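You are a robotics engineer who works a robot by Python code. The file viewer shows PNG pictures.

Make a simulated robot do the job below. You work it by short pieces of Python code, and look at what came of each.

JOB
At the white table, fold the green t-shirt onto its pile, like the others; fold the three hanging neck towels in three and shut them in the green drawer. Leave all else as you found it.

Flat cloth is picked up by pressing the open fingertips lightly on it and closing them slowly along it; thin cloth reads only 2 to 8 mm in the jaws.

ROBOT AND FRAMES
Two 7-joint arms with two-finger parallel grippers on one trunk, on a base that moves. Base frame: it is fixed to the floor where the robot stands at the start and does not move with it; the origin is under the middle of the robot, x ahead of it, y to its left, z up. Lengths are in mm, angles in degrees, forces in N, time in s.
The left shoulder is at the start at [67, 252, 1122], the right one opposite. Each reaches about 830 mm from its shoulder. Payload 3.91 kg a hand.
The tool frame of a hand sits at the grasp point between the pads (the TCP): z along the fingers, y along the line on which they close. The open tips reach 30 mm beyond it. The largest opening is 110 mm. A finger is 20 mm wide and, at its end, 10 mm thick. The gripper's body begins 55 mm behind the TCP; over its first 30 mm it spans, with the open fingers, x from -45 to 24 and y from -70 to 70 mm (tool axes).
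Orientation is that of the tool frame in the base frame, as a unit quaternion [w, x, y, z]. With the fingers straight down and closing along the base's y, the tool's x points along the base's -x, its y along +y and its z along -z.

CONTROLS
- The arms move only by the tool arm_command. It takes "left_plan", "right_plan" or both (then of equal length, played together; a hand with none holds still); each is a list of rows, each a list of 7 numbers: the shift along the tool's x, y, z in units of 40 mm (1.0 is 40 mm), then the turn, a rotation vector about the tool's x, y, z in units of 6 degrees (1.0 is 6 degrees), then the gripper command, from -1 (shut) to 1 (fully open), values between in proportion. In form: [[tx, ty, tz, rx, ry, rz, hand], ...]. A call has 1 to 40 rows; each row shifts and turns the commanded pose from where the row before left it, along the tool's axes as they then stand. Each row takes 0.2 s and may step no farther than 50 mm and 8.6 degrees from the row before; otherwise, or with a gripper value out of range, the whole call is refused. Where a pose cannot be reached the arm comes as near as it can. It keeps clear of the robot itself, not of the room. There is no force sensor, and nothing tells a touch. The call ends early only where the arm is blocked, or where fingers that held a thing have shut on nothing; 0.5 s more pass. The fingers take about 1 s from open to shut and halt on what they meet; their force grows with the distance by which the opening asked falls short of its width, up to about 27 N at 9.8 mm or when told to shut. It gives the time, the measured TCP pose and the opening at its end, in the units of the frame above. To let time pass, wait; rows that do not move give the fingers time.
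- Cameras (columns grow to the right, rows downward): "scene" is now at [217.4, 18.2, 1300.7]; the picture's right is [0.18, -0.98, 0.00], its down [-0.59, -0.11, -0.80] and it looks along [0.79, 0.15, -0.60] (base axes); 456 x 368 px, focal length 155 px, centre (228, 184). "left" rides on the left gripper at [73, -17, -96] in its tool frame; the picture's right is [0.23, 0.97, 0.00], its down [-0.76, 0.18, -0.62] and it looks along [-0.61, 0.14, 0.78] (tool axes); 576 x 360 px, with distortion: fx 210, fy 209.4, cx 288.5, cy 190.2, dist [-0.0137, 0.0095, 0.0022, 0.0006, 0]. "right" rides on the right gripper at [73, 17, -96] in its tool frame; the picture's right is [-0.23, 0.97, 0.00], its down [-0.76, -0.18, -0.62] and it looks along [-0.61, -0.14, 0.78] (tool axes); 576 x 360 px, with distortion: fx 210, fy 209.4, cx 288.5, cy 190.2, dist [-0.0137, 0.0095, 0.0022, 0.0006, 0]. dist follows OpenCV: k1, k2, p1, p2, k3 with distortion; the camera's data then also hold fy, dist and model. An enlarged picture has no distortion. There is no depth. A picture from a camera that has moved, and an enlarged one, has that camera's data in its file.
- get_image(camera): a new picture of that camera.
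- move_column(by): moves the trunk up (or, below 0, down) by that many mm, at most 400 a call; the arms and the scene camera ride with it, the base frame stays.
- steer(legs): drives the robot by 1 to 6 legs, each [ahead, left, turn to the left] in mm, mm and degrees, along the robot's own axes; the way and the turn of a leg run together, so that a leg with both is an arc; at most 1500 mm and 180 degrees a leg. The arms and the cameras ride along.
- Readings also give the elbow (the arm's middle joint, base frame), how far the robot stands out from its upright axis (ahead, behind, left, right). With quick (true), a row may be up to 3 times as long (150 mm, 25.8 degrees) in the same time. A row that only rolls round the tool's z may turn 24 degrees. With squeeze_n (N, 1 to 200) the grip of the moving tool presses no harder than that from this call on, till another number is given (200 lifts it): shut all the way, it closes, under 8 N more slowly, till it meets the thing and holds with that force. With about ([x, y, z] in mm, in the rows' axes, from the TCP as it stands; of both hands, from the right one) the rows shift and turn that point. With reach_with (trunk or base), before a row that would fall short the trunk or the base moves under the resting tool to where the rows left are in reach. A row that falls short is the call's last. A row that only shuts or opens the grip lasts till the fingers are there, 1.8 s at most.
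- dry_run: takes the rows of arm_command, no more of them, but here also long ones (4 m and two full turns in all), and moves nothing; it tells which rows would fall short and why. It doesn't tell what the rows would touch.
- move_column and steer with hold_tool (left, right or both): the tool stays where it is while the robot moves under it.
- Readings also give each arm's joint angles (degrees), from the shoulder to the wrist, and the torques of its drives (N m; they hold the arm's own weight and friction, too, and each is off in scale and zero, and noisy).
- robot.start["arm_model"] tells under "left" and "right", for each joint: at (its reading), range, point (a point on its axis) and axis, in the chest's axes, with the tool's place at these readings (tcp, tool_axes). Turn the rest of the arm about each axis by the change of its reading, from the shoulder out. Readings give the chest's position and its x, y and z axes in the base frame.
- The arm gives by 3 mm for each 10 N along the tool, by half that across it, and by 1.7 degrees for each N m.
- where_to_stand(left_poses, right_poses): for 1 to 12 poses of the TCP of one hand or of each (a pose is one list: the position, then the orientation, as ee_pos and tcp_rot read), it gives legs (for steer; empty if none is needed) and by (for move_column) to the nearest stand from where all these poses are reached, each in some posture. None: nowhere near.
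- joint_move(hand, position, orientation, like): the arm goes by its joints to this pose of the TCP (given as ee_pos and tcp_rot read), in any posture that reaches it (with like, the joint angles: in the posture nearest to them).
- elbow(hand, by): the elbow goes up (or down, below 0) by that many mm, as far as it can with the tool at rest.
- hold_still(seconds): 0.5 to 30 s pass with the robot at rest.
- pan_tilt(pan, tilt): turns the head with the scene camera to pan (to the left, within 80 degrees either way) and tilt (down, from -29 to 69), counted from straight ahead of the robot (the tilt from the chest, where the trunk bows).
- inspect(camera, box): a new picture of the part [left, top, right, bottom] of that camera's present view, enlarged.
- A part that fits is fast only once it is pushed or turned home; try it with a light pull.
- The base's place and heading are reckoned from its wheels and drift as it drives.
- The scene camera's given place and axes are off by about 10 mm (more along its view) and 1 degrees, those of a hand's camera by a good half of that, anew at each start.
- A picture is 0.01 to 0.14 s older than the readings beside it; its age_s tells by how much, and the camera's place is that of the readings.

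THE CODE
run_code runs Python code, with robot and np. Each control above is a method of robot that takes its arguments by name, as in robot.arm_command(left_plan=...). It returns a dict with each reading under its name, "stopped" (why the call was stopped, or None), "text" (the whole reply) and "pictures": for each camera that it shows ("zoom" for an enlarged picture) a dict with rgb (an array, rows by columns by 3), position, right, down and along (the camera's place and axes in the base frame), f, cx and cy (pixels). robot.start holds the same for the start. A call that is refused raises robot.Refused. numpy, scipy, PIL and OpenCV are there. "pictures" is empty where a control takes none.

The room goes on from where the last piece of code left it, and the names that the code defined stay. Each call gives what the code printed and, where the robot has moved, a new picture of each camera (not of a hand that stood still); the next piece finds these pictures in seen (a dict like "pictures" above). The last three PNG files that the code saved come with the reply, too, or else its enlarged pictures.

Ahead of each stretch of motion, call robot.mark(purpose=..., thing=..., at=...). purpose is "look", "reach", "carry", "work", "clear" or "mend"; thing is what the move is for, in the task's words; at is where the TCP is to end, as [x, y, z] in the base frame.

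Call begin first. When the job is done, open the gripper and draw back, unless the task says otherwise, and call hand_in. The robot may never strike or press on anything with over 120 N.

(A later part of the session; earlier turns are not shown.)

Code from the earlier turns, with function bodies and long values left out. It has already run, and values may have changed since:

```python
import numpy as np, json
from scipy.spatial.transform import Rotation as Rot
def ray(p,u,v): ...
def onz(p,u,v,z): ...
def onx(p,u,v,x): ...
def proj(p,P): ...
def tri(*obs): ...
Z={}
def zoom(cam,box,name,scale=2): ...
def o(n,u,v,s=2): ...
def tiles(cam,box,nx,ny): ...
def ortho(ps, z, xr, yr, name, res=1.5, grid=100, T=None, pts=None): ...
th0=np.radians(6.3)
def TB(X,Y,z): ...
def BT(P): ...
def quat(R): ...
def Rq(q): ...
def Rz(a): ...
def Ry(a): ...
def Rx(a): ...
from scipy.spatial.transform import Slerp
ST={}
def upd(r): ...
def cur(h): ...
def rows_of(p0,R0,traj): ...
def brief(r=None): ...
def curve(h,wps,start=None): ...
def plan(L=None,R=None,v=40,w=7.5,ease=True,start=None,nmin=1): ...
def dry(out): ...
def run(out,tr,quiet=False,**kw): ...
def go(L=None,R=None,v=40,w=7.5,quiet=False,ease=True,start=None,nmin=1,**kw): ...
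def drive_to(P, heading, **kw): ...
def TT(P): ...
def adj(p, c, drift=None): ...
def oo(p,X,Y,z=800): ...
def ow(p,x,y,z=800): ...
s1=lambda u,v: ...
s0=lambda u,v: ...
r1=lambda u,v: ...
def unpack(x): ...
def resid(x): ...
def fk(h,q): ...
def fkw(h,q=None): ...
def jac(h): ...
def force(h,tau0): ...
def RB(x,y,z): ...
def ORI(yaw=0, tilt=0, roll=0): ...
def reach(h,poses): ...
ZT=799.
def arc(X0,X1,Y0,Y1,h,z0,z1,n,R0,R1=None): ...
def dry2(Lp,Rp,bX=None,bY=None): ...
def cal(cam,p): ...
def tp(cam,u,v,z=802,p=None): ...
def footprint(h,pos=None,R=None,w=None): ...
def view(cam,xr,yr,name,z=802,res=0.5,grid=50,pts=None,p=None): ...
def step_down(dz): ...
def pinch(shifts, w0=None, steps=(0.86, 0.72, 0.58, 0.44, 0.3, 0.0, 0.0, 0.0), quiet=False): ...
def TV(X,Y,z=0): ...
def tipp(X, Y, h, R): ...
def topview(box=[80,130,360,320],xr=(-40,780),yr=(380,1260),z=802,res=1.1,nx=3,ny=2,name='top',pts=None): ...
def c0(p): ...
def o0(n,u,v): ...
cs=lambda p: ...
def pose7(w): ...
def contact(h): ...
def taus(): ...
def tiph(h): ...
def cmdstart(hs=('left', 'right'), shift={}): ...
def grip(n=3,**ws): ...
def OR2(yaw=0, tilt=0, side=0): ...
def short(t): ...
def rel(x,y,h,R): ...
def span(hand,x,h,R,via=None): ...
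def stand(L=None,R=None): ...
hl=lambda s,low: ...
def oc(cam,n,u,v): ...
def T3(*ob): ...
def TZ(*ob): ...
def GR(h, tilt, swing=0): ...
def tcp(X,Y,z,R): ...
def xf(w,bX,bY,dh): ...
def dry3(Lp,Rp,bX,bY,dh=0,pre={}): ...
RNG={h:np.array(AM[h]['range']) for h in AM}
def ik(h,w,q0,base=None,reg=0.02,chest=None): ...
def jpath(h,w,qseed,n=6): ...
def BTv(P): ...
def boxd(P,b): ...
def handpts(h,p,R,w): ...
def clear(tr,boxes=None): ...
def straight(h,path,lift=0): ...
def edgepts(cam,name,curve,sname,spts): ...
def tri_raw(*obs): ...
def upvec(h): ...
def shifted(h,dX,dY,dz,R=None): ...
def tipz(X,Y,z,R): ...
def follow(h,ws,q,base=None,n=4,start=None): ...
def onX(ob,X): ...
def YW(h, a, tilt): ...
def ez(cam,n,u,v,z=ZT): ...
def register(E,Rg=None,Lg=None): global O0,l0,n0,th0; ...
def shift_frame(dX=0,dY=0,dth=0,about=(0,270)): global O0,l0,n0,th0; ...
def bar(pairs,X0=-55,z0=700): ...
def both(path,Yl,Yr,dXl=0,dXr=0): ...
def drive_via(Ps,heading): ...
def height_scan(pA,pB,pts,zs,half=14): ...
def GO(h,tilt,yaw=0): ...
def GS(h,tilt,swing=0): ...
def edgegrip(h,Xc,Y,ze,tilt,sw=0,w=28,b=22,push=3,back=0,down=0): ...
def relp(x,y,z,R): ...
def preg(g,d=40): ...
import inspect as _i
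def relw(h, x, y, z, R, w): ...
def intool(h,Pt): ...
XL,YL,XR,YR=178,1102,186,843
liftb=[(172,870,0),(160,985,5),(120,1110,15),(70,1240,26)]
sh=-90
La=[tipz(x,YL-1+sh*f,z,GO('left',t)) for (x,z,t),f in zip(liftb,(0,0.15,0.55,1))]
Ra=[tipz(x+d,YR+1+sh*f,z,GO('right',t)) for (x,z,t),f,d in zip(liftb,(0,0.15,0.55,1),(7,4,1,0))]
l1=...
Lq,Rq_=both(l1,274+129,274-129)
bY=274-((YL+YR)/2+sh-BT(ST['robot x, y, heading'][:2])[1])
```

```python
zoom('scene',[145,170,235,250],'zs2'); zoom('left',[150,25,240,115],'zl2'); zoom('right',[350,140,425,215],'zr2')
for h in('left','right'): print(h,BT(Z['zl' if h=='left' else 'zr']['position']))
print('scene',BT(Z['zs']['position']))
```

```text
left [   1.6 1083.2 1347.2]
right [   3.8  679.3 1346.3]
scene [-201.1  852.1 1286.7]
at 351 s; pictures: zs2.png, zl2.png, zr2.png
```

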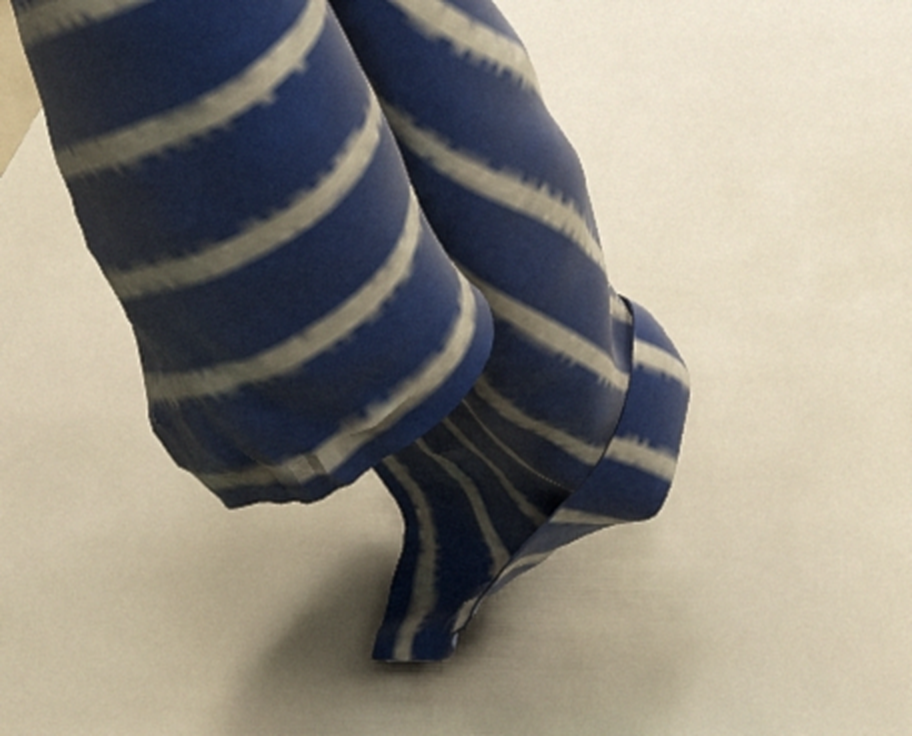

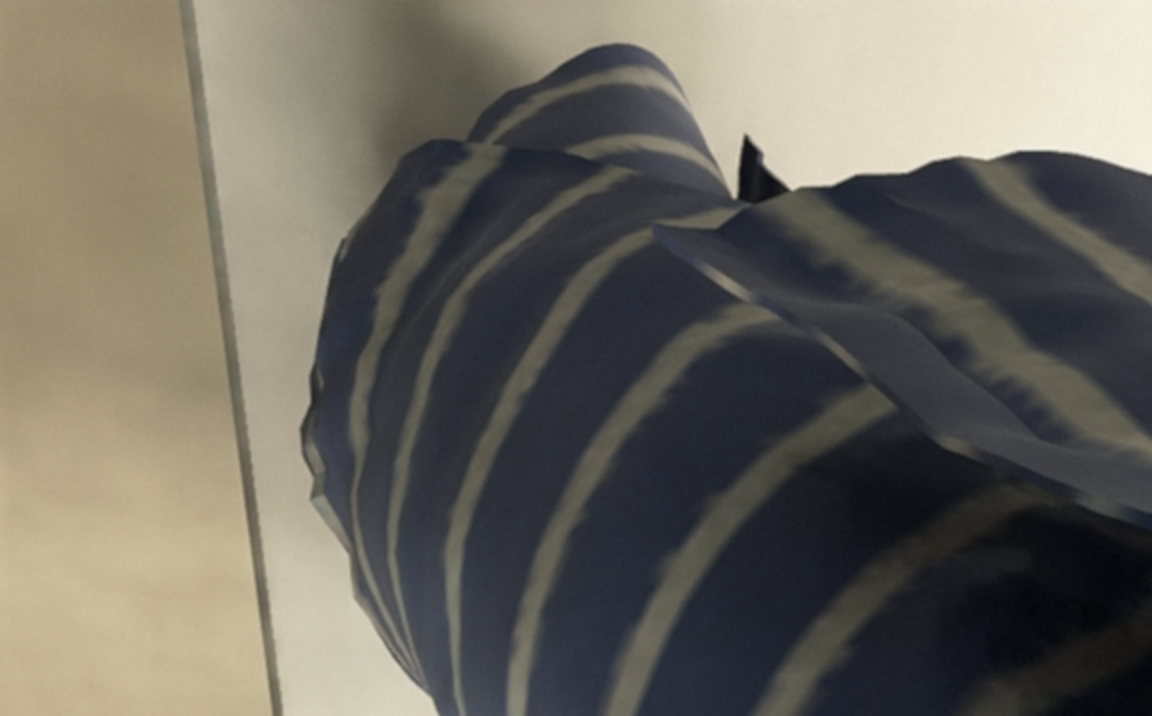

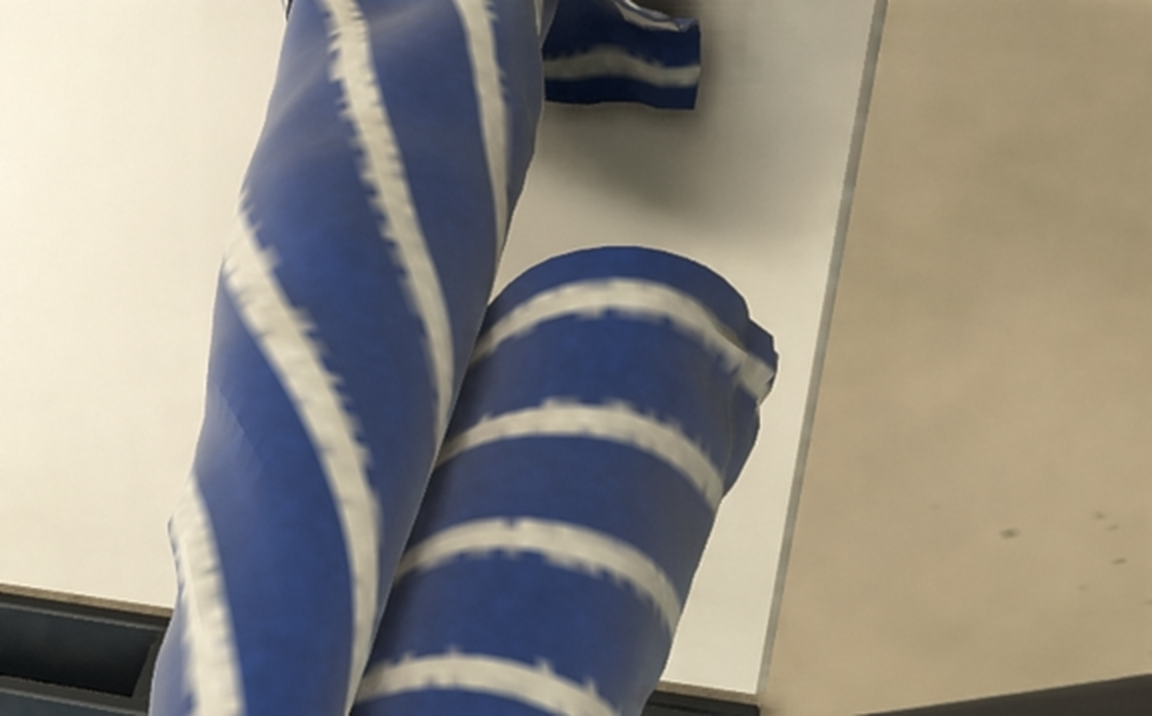

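```python
for nm,a,b_ in [('mark1',(310,502),(778,358)),('mark2',(335,488),(750,320))]:
    print(nm,TZ(oc('scene','zs2',*a),oc('right','zr2',*b_)))
for a in [(310,502),(335,488),(228,508),(150,410)]:
    for b_ in [(302,430),(312,498),(340,245),(430,141),(314,365),(355,598)]:
        P_,e=TZ(oc('scene','zs2',*a),oc('left','zl2',*b_))
        if e[0]<2.5: print(a,b_,P_,e)
print('rim right part'); edgepts('right','zr2',[(750,320),(735,292),(700,266),(660,250),(620,246),(570,255),(520,280),(490,305)],'zs2',[(370,468),(420,435),(460,400),(485,365),(494,330)])
print('s11 from edges')
for z_ in (945,955):
    print(z_,'scene',[BT(ez('scene','zs2',*q,z_))[:2] for q in [(150,410),(180,465),(228,508),(310,502),(370,468),(460,400),(494,330)]])
    print(z_,'right',[BT(ez('right','zr2',*q,z_))[:2] for q in [(778,358),(750,320),(700,266),(620,246),(520,280),(490,305)]])
    print(z_,'left',[BT(ez('left','zl2',*q,z_))[:2] for q in [(500,145),(430,141),(340,245),(314,365),(302,430),(312,498),(355,598),(430,695)]])
print('corner D',TZ(oc('scene','zs2',373,658),oc('right','zr2',696,108)))
print('cuff',TZ(oc('scene','zs2',660,515),oc('right','zr',638,122)), TZ(oc('scene','zs2',625,385),oc('right','zr',570,192)),TZ(oc('scene','zs2',600,455),oc('right','zr',620,195)))
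```

```text
mark1 (array([ -4.8, 975.5, 950.6]), [1.8, 1.8])
mark2 (array([  1.7, 971.2, 945. ]), [2.9, 2.9])
(310, 502) (302, 430) [ -5.7 975.6 954.5] [0.0, 0.0]
(335, 488) (312, 498) [ -6.  966.5 962.9] [0.9, 0.9]
(228, 508) (340, 245) [   4.1 1004.8  935.1] [0.3, 0.3]
(228, 508) (430, 141) [  23.  1020.2  902.2] [0.0, 0.0]
(150, 410) (340, 245) [   4.7 1012.2  978.9] [1.0, 1.0]
(150, 410) (430, 141) [  21.4 1026.5  953.6] [1.4, 1.4]
rim right part
(370, 468) [ 35.7 981.2 902.9] 0.03
(420, 435) [ 27.6 958.6 933.1] 0.09
(460, 400) [ 22.2 942.  958.1] 0.04
(485, 365) [   2.1  924.7 1001.9] 0.03
(494, 330) [ 31.5 931.4 976.1] 0.01
s11 from edges
945 scene [array([  28.3, 1030.5]), array([  11. , 1016.8]), array([  -1.8, 1000.4]), array([ -0.2, 979.5]), array([  9.8, 966. ]), array([ 31. , 945.8]), array([ 54.8, 940.2])]
945 right [array([ -5.7, 977.6]), array([  0.6, 968. ]), array([ 11.2, 954.7]), array([ 27. , 950.6]), array([ 46.6, 961.1]), array([ 52.6, 968.5])]
945 left [array([  32.6, 1027.9]), array([  20.8, 1026.2]), array([   4.2, 1006.5]), array([ -2.4, 985.1]), array([ -5.9, 973. ]), array([ -5.6, 960.4]), array([ -0. , 941.2]), array([ 12.4, 921.4])]
955 scene [array([  21.6, 1024.9]), array([   4.8, 1011.7]), array([ -7.6, 995.7]), array([ -6. , 975.5]), array([  3.7, 962.4]), array([ 24.2, 942.9]), array([ 47.3, 937.4])]
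955 right [array([ -5.5, 970.1]), array([  0.6, 960.8]), array([ 11. , 947.8]), array([ 26.4, 943.8]), array([ 45.5, 954. ]), array([ 51.4, 961.2])]
955 left [array([  31.8, 1029.2]), array([  20.3, 1027.6]), array([   4.1, 1008.4]), array([ -2.4, 987.6]), array([ -5.7, 975.8]), array([ -5.5, 963.4]), array([ -0. , 944.7]), array([ 12.1, 925.4])]
corner D (array([ 19.4, 997.2, 809.5]), [0.8, 0.8])
cuff (array([ 52.3, 900. , 844.9]), [0.7, 0.7]) (array([ 71.8, 908.4, 891.5]), [1.3, 1.3]) (array([ 54.5, 916.4, 878.1]), [1.0, 1.0])
at 351 s; pictures: none, as the robot has not moved
```

```python
def W(v): return TV(*v)
def unit(v): v=np.array(v,float); return v/np.linalg.norm(v)
def noseR(r,z,camdown=True):
    r=unit(r); z=np.array(z,float); z=unit(z-r*(z@r)); x=-r if camdown else r
    x,z=W(x),W(z); return np.c_[x,np.cross(z,x),z]
tipL=tiph('left')+[0,0,ZT]; rim=np.array([-6,975.5,953.]); r0=unit(tipL-rim); print(r0,np.linalg.norm(tipL-rim))
zdir=np.array([np.cos(np.radians(16)),np.sin(np.radians(16)),-0.28])
def swing(camdown,n=4):
    Rg_=noseR(r0,zdir,camdown); nose=rim+r0*34
    tip=TB(*nose)+Rg_[:,2]*28; g=(tip-Rg_[:,2]*30,Rg_,92)
    Rf=noseR([0,1,0],[np.sin(np.radians(26)),0,-np.cos(np.radians(26))],camdown)
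    sl=Slerp([0,1],Rot.from_matrix([Rg_,Rf])); ps=[]
    for f in np.linspace(0,1,n+1)[1:]:
        R_=sl(f).as_matrix(); r=R_[:,0]*(-1 if camdown else 1)
        ps.append((TB(*tipL)-r*250+R_[:,2]*(28-30),R_,0))
    return g,ps
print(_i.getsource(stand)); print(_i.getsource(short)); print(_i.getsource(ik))
for cd in (True,False):
    g,ps=swing(cd)
    print(cd,np.degrees(Rot.from_matrix(cur('right')[1].T@g[1]).magnitude()),[BT(p[0]) for p in [g]+ps])
    print(robot.where_to_stand(left_poses=[pose7(*cur('left'))],right_poses=[pose7(p[0],p[1]) for p in [preg(g,70),g]+ps])['text'])
```

```text
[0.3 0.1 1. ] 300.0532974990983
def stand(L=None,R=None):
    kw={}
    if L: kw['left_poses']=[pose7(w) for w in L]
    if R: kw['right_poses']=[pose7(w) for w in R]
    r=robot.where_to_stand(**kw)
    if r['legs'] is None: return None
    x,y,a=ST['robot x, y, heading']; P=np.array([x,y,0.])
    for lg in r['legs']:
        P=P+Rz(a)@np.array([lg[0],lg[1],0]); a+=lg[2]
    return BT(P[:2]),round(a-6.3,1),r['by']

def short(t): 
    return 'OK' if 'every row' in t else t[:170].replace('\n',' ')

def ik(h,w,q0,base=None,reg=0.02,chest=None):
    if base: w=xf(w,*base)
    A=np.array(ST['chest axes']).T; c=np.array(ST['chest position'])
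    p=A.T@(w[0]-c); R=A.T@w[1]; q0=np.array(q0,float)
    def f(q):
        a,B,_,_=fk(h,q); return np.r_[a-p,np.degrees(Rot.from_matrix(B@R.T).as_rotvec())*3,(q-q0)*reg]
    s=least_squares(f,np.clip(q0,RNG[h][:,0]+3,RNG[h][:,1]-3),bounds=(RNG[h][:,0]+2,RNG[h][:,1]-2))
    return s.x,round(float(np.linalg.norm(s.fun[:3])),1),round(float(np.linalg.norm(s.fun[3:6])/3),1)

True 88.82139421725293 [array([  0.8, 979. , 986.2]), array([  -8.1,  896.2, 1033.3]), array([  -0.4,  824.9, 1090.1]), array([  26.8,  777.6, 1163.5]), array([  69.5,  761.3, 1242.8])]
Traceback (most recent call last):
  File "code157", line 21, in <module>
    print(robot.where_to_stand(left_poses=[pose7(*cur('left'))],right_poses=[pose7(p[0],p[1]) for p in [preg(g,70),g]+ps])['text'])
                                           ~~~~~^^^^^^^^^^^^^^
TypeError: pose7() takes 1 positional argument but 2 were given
at 351 s; pictures: none, as the robot has not moved
```

```python
print(RNG['right'].T, ST['right_joint angles'] if 'right_joint angles' in ST else list(ST.keys()))
qR0=np.array(ST['right_joint angles']); qL0=np.array(ST['left_joint angles'])
for cd in (True,False):
    g,ps=swing(cd)
    print(cd,stand([cur('left')],[preg(g,70),g]+ps))
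    for bX,bY in [(-412,851),(-520,900),(-560,960),(-560,1050),(-500,1100)]:
        base=(bX,bY,np.degrees(th0)-6.3)
        mid=(TB(-60,880,1120),Slerp([0,1],Rot.from_matrix([cur('right')[1],g[1]]))(0.6).as_matrix(),60)
        print('  ',bX,bY,short(dry3(None,[mid,preg(g,70),g]+ps,*base)),'| L',short(dry3([cur('left')+(0,)],None,*base))[:90])
```

```text
[[ -66.  -23. -147.    2. -164. -115. -172.]
 [ 170.  147.  147.  144.  164.  115.  172.]] [151.4, 25.1, -75.1, 94.6, 98.9, -107.4, -18.3]
True (array([-412.3,  850.7]), -1.6, 100.0)
   -412 851 right hand would fall short: row 1, 2, 3, 4, 5 (row 1: the arm would meet the robot's body; short by 4.0 mm and 1.0 degrees; another posture of the arm reaches the last p | L OK
   -520 900 OK | L OK
   -560 960 OK | L OK
   -560 1050 OK | L left hand would fall short: row 1 (row 1: the arm would meet the robot's body; short by 11
   -500 1100 right hand would fall short: row 2, 3, 4 (row 2: joint 4 at its end (1 is at the shoulder); short by 136.0 mm and 34.0 degrees; another posture of the arm reaches the las | L left hand would fall short: row 1 (row 1: the arm would meet the other arm; short by 51.0 
False (array([-412.3,  850.7]), -1.6, 100.0)
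   -412 851 right hand would fall short: row 1, 2, 3, 4, 5, 7 (row 1: the arm would meet the robot's body; short by 183.0 mm and 53.0 degrees; another posture of the arm reaches the  | L OK
   -520 900 right hand would fall short: row 6, 7 (row 6: joint 7 at its end (1 is at the shoulder); short by 20.0 mm and 6.0 degrees; another posture of the arm reaches the last pos | L OK
   -560 960 right hand would fall short: row 6, 7 (row 6: joint 1, 7 at its end (1 is at the shoulder); short by 49.0 mm and 12.0 degrees; another posture of the arm reaches the last | L OK
   -560 1050 right hand would fall short: row 6, 7 (row 6: joint 1, 7 at its end (1 is at the shoulder); short by 76.0 mm and 19.0 degrees; another posture of the arm reaches the last | L left hand would fall short: row 1 (row 1: the arm would meet the robot's body; short by 11
   -500 1100 right hand would fall short: row 1, 2, 3, 4, 6, 7 (row 1: joint 4 at its end (1 is at the shoulder); short by 18.0 mm and 6.0 degrees; another posture of the arm reaches  | L left hand would fall short: row 1 (row 1: the arm would meet the other arm; short by 51.0
at 351 s; pictures: scene
```

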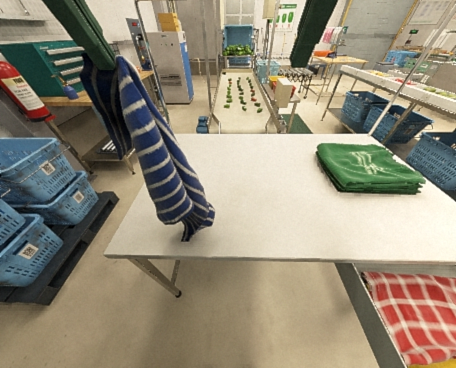

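```python
g,ps=swing(True)
robot.mark(purpose='mend',thing='blue neck towel (regrip the slipped right side)',at=[float(v) for v in g[0]])
drive_to(TB(-522,900,0),ST['robot x, y, heading'][2],hold_tool='left')
brief(); print(tiph('left'),tiph('right'))
mid=(TB(-75,890,1110),Slerp([0,1],Rot.from_matrix([cur('right')[1],g[1]]))(0.62).as_matrix(),70)
out,tr=plan(None,[mid,preg(g,70)],v=36); d=dry(out); print(len(out['right']),d,clear(tr))
if d.startswith('every'):
    run(out,tr)
```

```text
leg [-109.8   49.1] 0.0 -> [195.2, 708.5, 4.6] None
left [ 761.8  865.3 1268.5] w 2.4 q [155.6  19.6 -92.   72.3  99.6 -95.3 -37. ] tau [13.5 -0.3  4.4 -3.3 -0.6  0.2 -0.1] elb [ 488.9 1069.  1319.1]
right [ 671.9  648.1 1268.3] w 0.8 q [ 151.3   25.1  -75.    94.6   98.9 -107.3  -18.3] tau [14.4  2.   5.8 -4.  -0.2  0.1  0. ] elb [ 546.   368.9 1300.9]
t 354.0 base [195.2, 708.5, 4.6] chest [241.8, 713.2, 1131.8] stopped None
[  72.4 1009.1  442.5] [-35.5 800.1 442.2]
13 every row is in reach {}
right err [-0.5 -0.3 -0.2] ang 0.4
left [ 761.8  865.1 1268.6] w 2.4 q [155.6  19.6 -92.   72.2  99.7 -95.4 -37. ] tau [12.9  0.8  4.6 -2.6 -0.6  0.3 -0.1] elb [ 488.9 1069.  1319.1]
right [ 642.7  806.4 1005.4] w 92.1 q [114.4   8.5 -99.6 126.    8.8 -99.9  97. ] tau [14.3  1.2  7.4  0.1 -0.8  0.2 -0.1] elb [ 612.  470. 1096.]
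t 357.3 base [195.2, 708.5, 4.6] chest [241.9, 713.1, 1131.5] stopped None
at 357 s; pictures: scene, right
```

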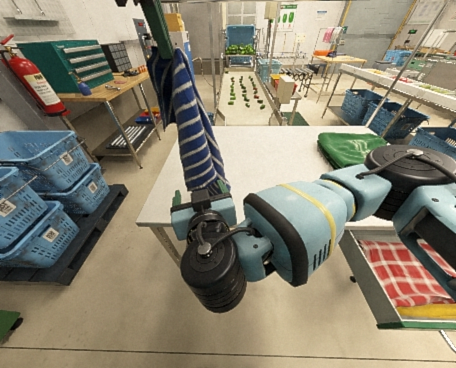

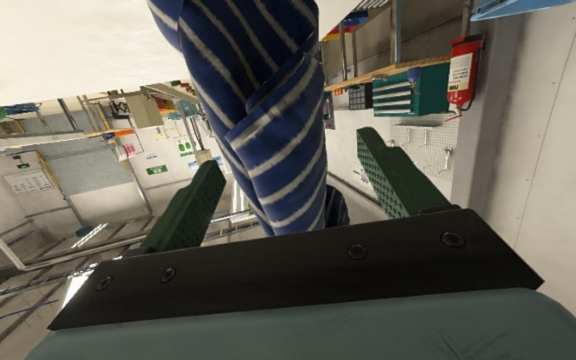

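```python
zoom('right',[170,0,400,200],'zr'); zoom('scene',[160,110,260,220],'zs'); zoom('left',[140,20,330,200],'zl')
```

```text
at 357 s; pictures: zr.png, zs.png, zl.png
```

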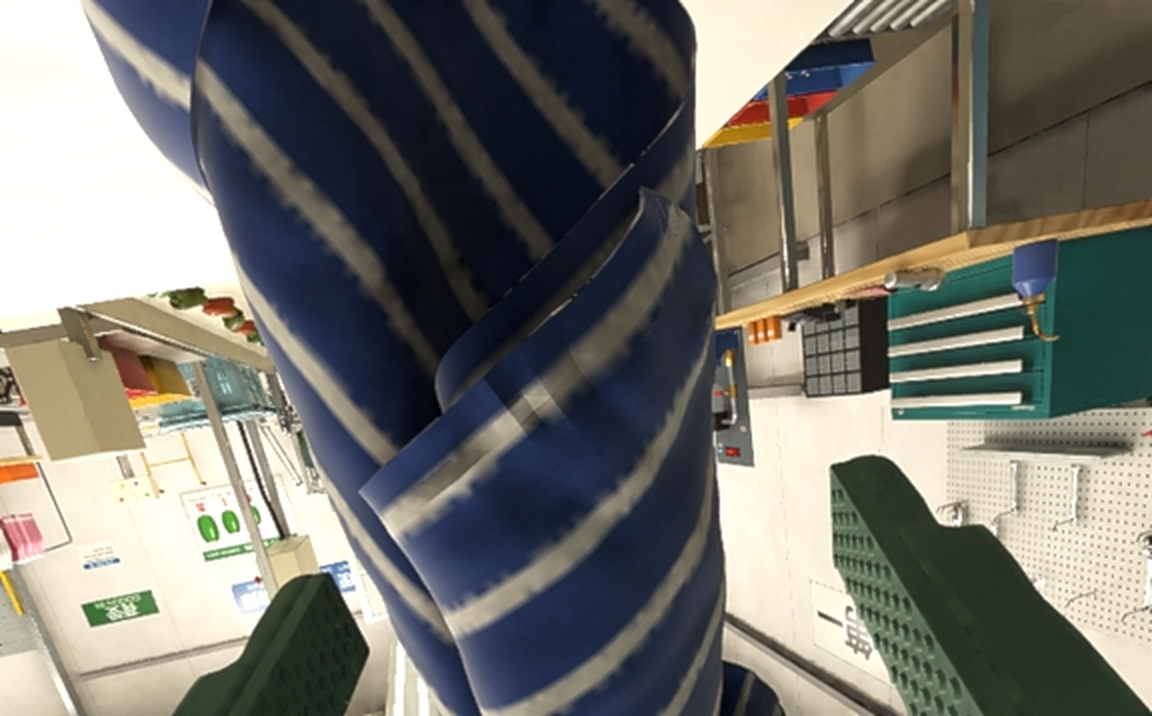

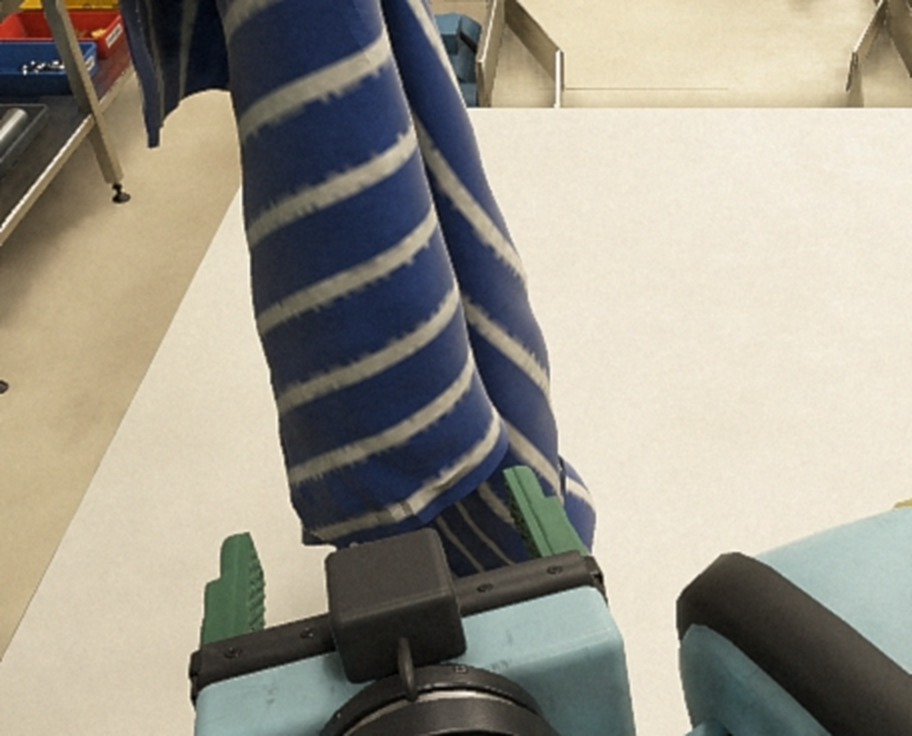

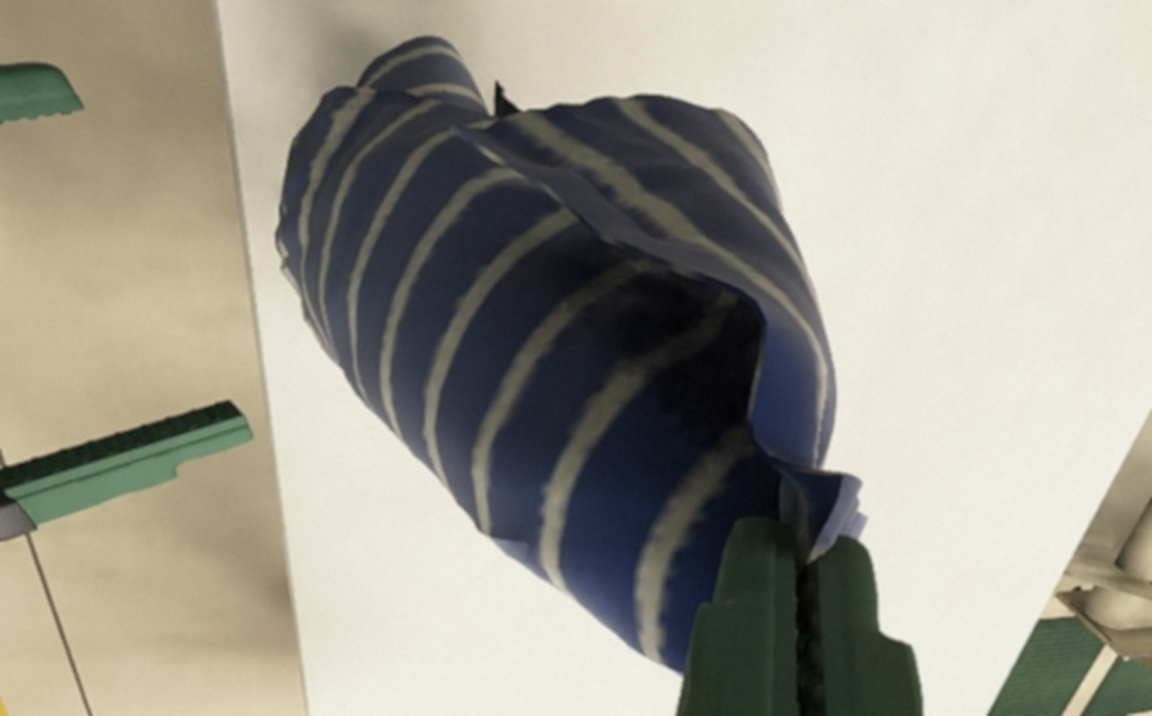

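```python
tipL=tiph('left')+[0,0,ZT]
def rep(nm,P_,e): print(nm,P_,e,'tool',intool('right',P_),'dist',round(float(np.linalg.norm(P_-tipL))))
rep('mark',*TZ(oc('scene','zs',400,512),oc('right','zr',530,402)))
rep('kink',*TZ(oc('scene','zs',305,543),oc('right','zr',640,188)))
rep('mark L',*TZ(oc('left','zl',278,240),oc('right','zr',530,402)))
def epts(cam,name,curve,cam2,name2,pts,nm=''):
    t=np.linspace(0,len(curve)-1,200); c=np.array(curve,float); cu=np.c_[np.interp(t,range(len(c)),c[:,0]),np.interp(t,range(len(c)),c[:,1])]
    for sp in pts:
        best=min(((lambda r:(r[1][0]+r[1][1],r[0]))(tri_raw(oc(cam,name,*q),oc(cam2,name2,*sp))) for q in cu),key=lambda a:a[0])
        rep(nm+str(sp),BT(best[1]),round(best[0],1))
# stripe 10 (second from the rim) and stripe 9
epts('right','zr',[(712,320),(690,390),(660,450),(620,505),(560,560),(500,600),(450,622)],'scene','zs',[(292,478),(320,472),(360,457),(400,437),(440,407),(465,380)],'s10')
epts('right','zr',[(690,215),(665,260),(625,315),(575,370),(530,405),(480,445),(430,490),(392,525)],'scene','zs',[(320,535),(360,523),(400,512),(440,485),(475,455),(495,430)],'s11')
epts('right','zr',[(712,320),(690,390),(660,450),(620,505),(560,560),(500,600),(450,622)],'left','zl',[(365,90),(340,120),(318,160),(305,205),(303,245),(310,290)],'s10 L')
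```

```text
mark [  1.6 969.6 961.7] [2.4, 2.4] tool [23.7 -7.9 75.6] dist 291
kink [  24.4 1015.3  919.8] [8.7, 8.7] tool [ 52.6  31.1 120.4] dist 325
mark L [ -2.6 970.1 960.5] [3.5, 3.5] tool [25.9 -6.2 72.2] dist 294
s10(292, 478) [  34.7 1025.4  950.1] 1.4 tool [ 19.7  36.6 124.1] dist 294
s10(320, 472) [  17.3 1006.8  970.1] 0.1 tool [ 7.2 23.  97.5] dist 277
s10(360, 457) [  6.7 985.2 988.5] 0.1 tool [-5.2  4.6 76.9] dist 263
s10(400, 437) [  7.  967.7 998.9] 0.2 tool [-13.2 -12.8  69.7] dist 255
s10(440, 407) [  15.4  951.8 1007.2] 0.0 tool [-21.5 -30.7  70.9] dist 248
s10(465, 380) [  26.5  942.3 1012. ] 0.2 tool [-27.8 -43.   77.3] dist 244
s11(320, 535) [  18.9 1014.6  929.2] 0.1 tool [ 45.2  31.5 112.5] dist 317
s11(360, 523) [  8.2 992.  948.1] 0.2 tool [32.4 12.2 91.4] dist 301
s11(400, 512) [  3.5 972.5 959.6] 0.1 tool [24.8 -5.6 78.7] dist 293
s11(440, 485) [ 10.7 955.3 968.4] 0.0 tool [ 16.5 -24.4  78.4] dist 285
s11(475, 455) [ 19.5 940.5 977.3] 0.1 tool [  7.5 -41.5  80.2] dist 278
s11(495, 430) [ 29.  932.2 982.8] 0.0 tool [  0.6 -52.4  85.2] dist 273
s10 L(365, 90) [  31.5 1024.9  950.1] 2.9 tool [ 20.7  37.1 121. ] dist 295
s10 L(340, 120) [  21.5 1016.4  956.7] 0.1 tool [ 17.9  31.5 107.6] dist 290
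s10 L(318, 160) [  12.8 1004.9  970.6] 0.1 tool [ 8.1 22.3 92.6] dist 278
s10 L(305, 205) [  6.9 992.4 982. ] 0.2 tool [ 0.2 11.6 80.8] dist 268
s10 L(303, 245) [  4.8 981.2 990.3] 0.0 tool [-6.   1.2 73.6] dist 262
s10 L(310, 290) [  5.4 968.4 998. ] 0.1 tool [-11.9 -11.5  68.6] dist 256
at 357 s; pictures: none, as the robot has not moved
```

```python
rep('cornerA',*TZ(oc('scene','zs',152,147),oc('left','zl',457,128)))
p,R=cur('right')
g1=(p+R@np.array([-4,-8,30.]),R,110); g2=(p+R@np.array([-5,-8,71.]),R,110)
out,tr=plan(None,[g1,g2],v=16); d=dry(out); print(d,clear(tr))
if d.startswith('every'):
    run(out,tr,quiet=True)
    zoom('right',[150,0,420,230],'zr'); zoom('left',[140,20,330,200],'zl')
```

```text
cornerA [  38.8 1043.6 1106. ] [0.1, 0.1] tool [-132.9   46.8   88.6] dist 144
every row is in reach {}
at 359 s; pictures: scene, right, zr.png, zl.png
```

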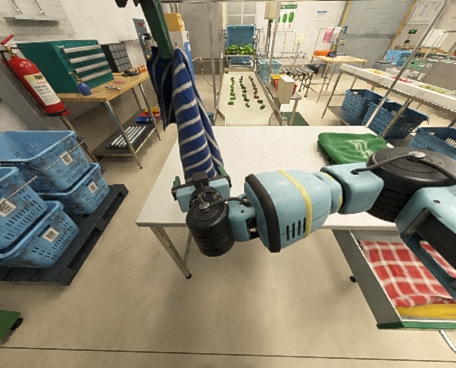

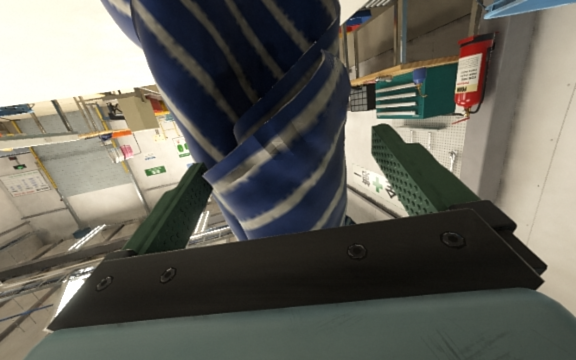

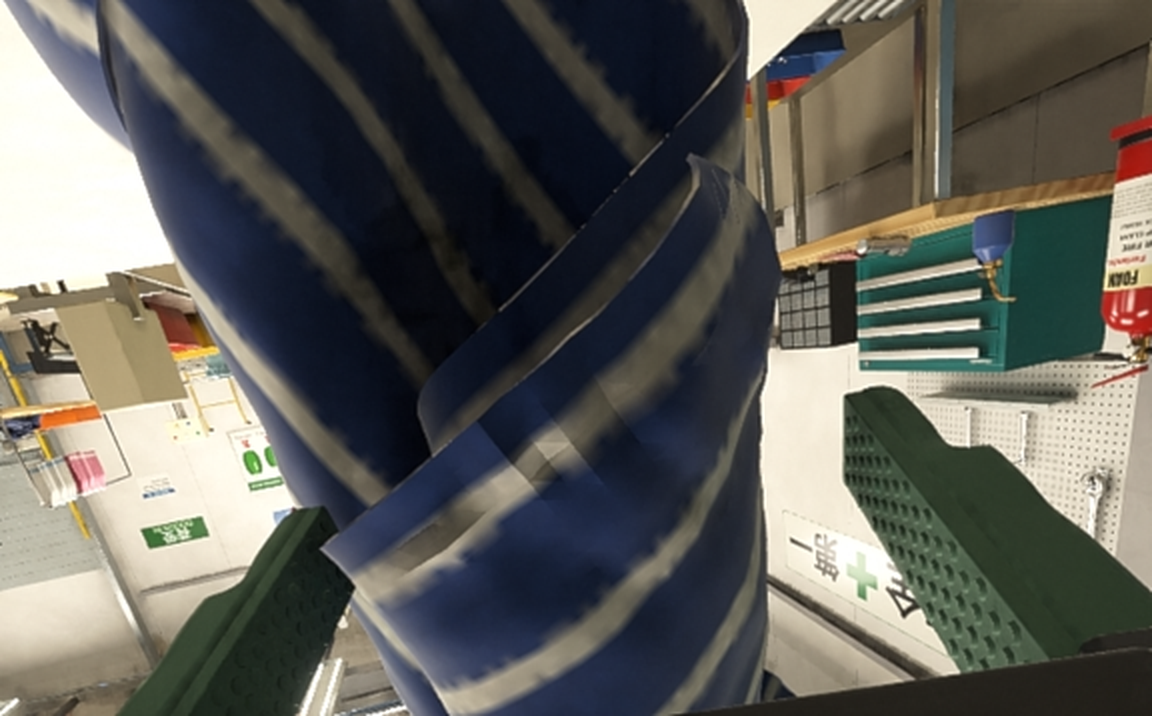

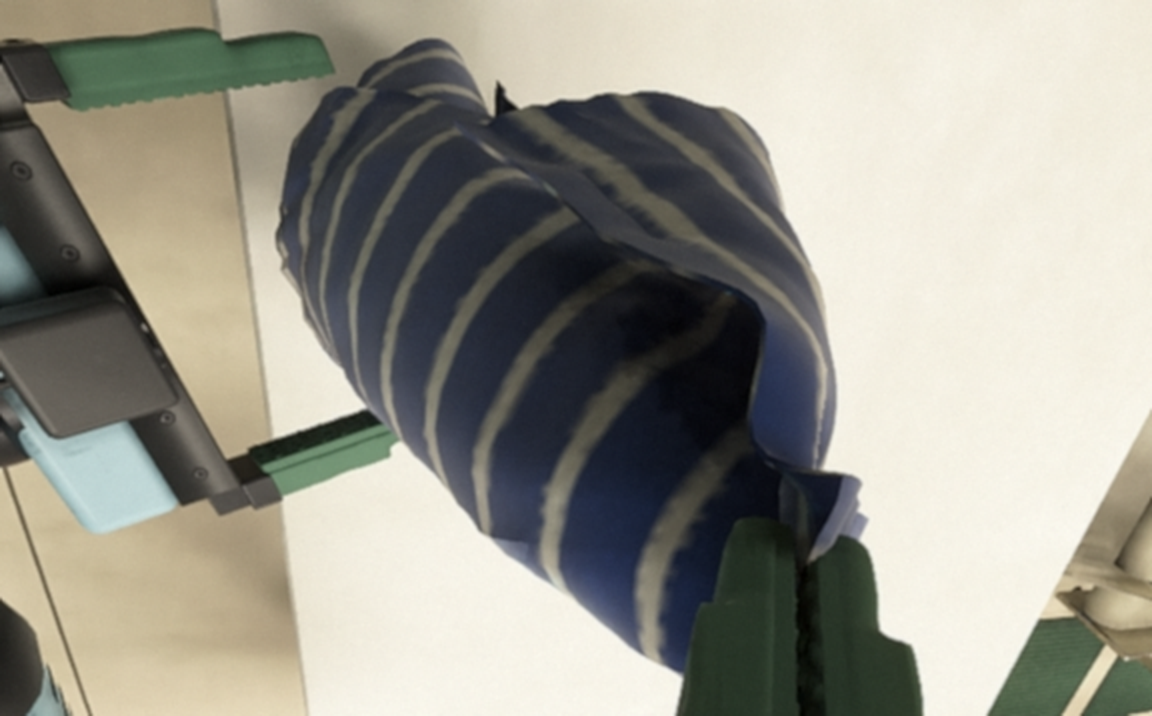

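```python
pinch({'right':cur('right')[1]@np.array([0,3,4.])},steps=(0.85,0.7,0.55,0.4,0.25,0,0,0))
zoom('right',[150,0,420,230],'zr'); zoom('left',[140,20,330,200],'zl'); zoom('scene',[130,30,280,230],'zs')
```

```text
left [ 761.9  865.1 1268.5] w 2.4 q [155.6  19.6 -92.   72.3  99.7 -95.3 -37. ] tau [13.4 -0.1  4.4 -3.  -0.6  0.2 -0.1] elb [ 488.9 1069.  1319.1]
right [713.6 827.9 989.9] w 4.1 q [113.4   9.  -99.8 112.2   7.7 -85.8  94.6] tau [15.5  0.1  7.9  0.1 -0.7 -0.1  0. ] elb [ 611.9  467.1 1091.2]
t 366.8 base [195.2, 708.5, 4.6] chest [241.9, 713.0, 1131.7] stopped None
at 368 s; pictures: scene, right, zr.png, zl.png, zs.png
```

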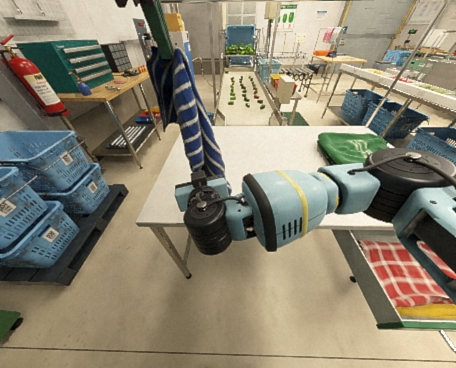

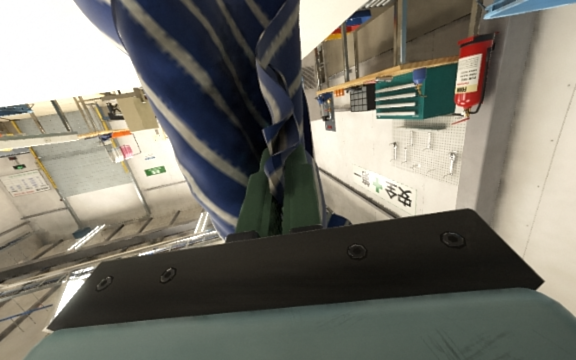

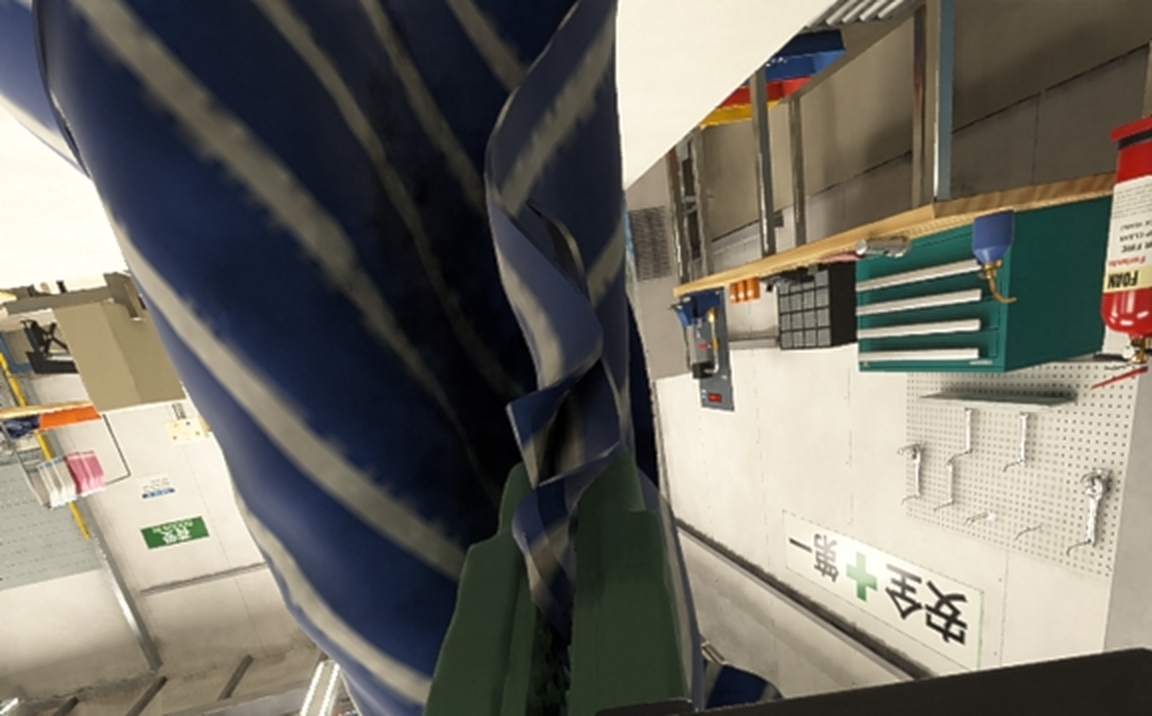

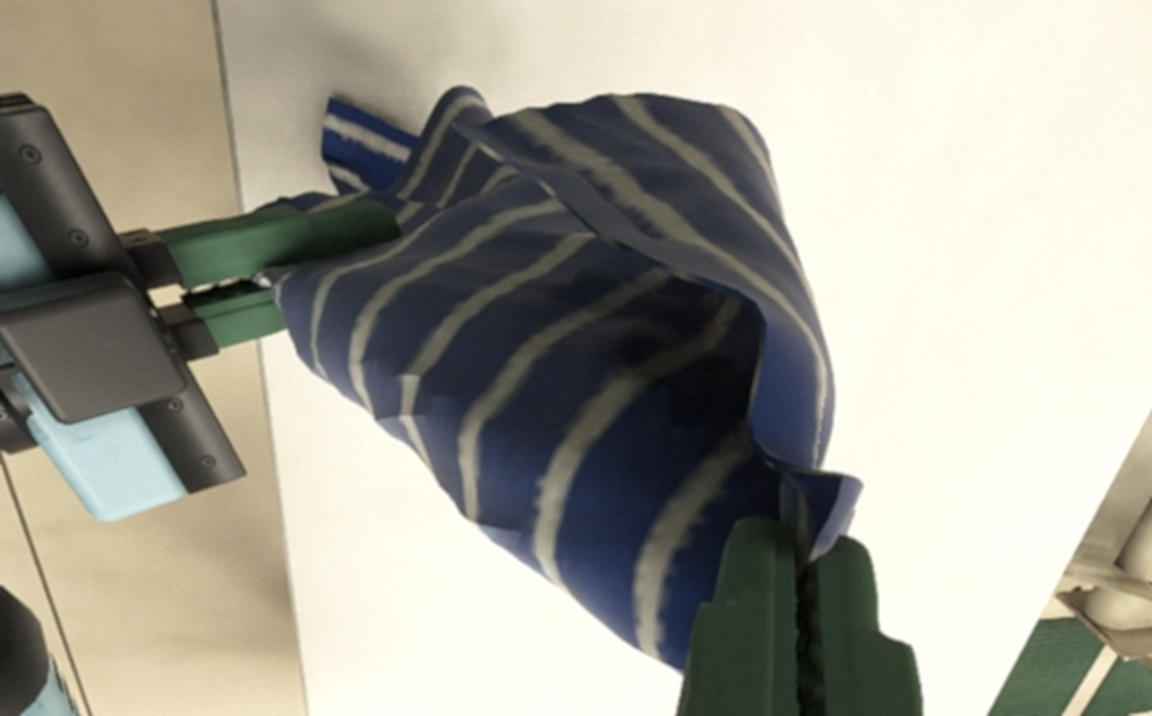

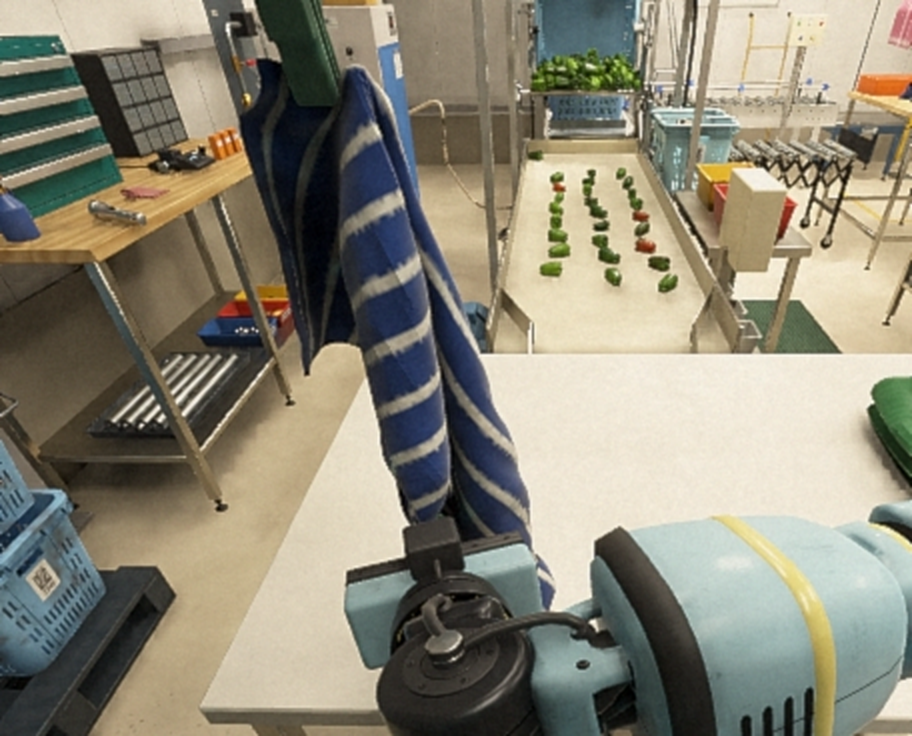

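```python
tL0=tiph('left')+[0,0,ZT]; tR0=tiph('right')+[0,0,ZT]; print(tL0,tR0,np.linalg.norm(tL0-tR0))
tL1=np.array([150,1015,1262.]); TF=48
r0=unit(tL0-tR0); r1=np.array([0,1.,0])
slR=Slerp([0,1],Rot.from_matrix([cur('right')[1],GO('right',TF)])); slL=Slerp([0,1],Rot.from_matrix([cur('left')[1],GO('left',TF)]))
La=[];Ra=[]
om=np.arccos(r0@r1)
for f in (0.25,0.5,0.75,1):
    r=(np.sin((1-f)*om)*r0+np.sin(f*om)*r1)/np.sin(om); tl=tL0+(tL1-tL0)*f**1.3; tr_=tl-r*(252 if f<1 else 254)
    La.append(tipz(*tl,slL(f).as_matrix())); Ra.append(tipz(*tr_,slR(f).as_matrix()))
out,tr=plan(La,Ra,v=26,w=6); d=dry(out); print(len(out['left']),d,clear(tr))
if d.startswith('every'):
    robot.mark(purpose='mend',thing='blue neck towel (open it out again)',at=[float(v) for v in Ra[-1][0]])
    run(out,tr); print(tiph('left'),tiph('right'))
    zoom('scene',[150,40,370,240],'zs')
```

```text
[  72.5 1008.9 1241.5] [ 35.8 983.6 981.5] 263.85539540628974
17 every row is in reach {}
left err [ 0.   0.5 -0.6] ang 0.3
right err [-0.6  2.2  0.8] ang 0.3
left [ 829.5  877.5 1281.5] w 2.4 q [153.8  21.6 -94.7  75.8  80.9 -78.7 -34.1] tau [13.3 -0.8  4.7 -3.1 -0.8  0.4 -0.1] elb [ 491.9 1080.9 1307.9]
right [ 850.1  626.1 1282.9] w 4.1 q [154.6  24.  -95.8  77.   81.8 -77.5 -36. ] tau [17.7  1.4  6.5 -4.1 -0.5  0.6 -0. ] elb [ 541.9  375.1 1309. ]
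t 371.4 base [195.2, 708.5, 4.6] chest [241.7, 713.2, 1132.2] stopped None
[ 150.1 1015.6  462.5] [149.6 763.1 463.9]
at 372 s; pictures: scene, right, left, zs.png
```

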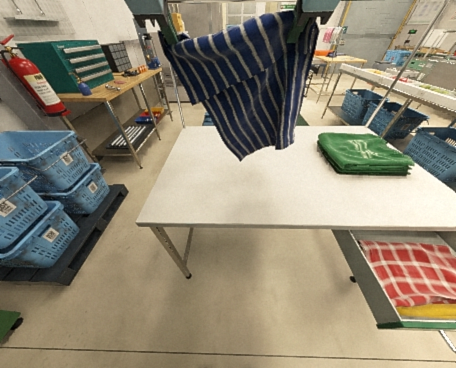

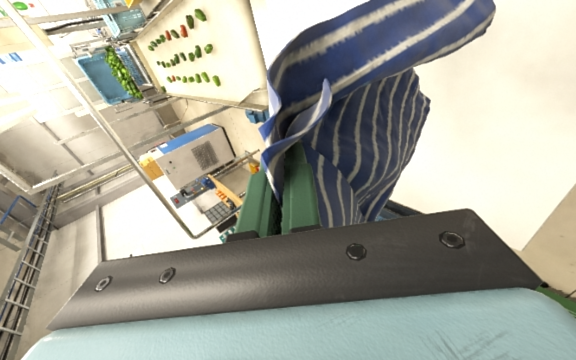

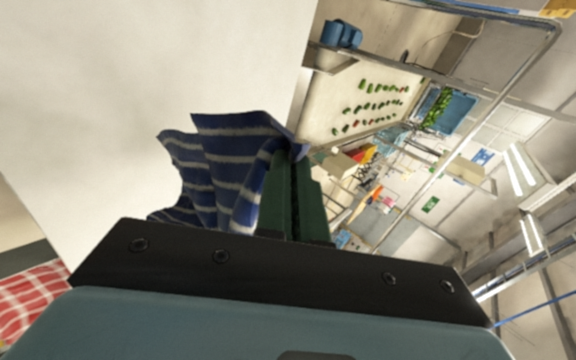

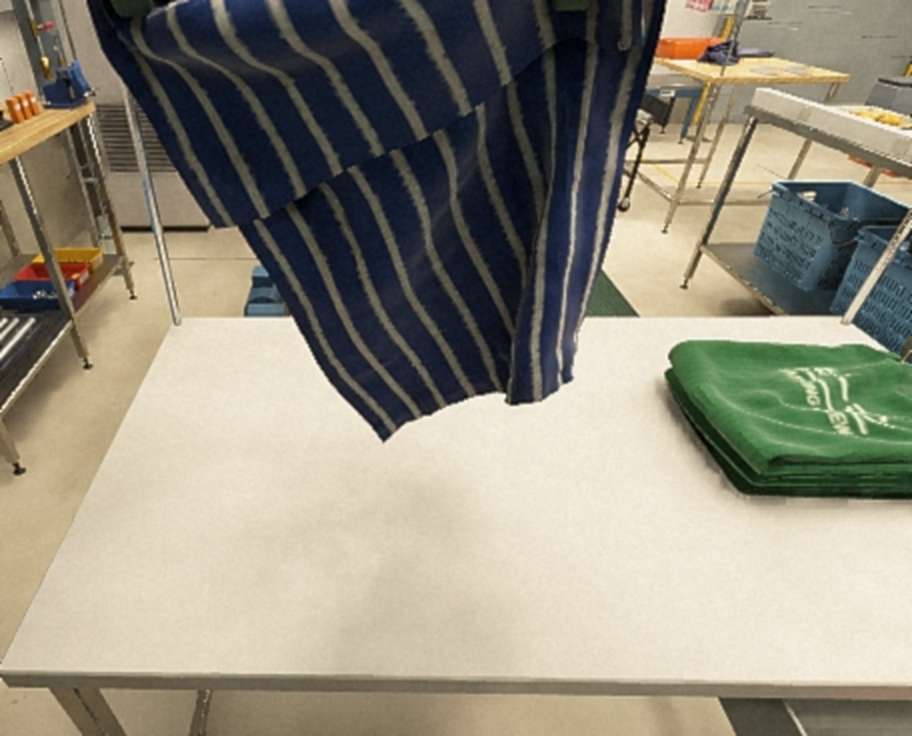

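```python
zoom('scene',[150,0,340,175],'zs'); zoom('left',[130,90,320,240],'zl'); zoom('right',[240,0,510,230],'zr')
```

```text
at 374 s; pictures: zs.png, zl.png, zr.png
```

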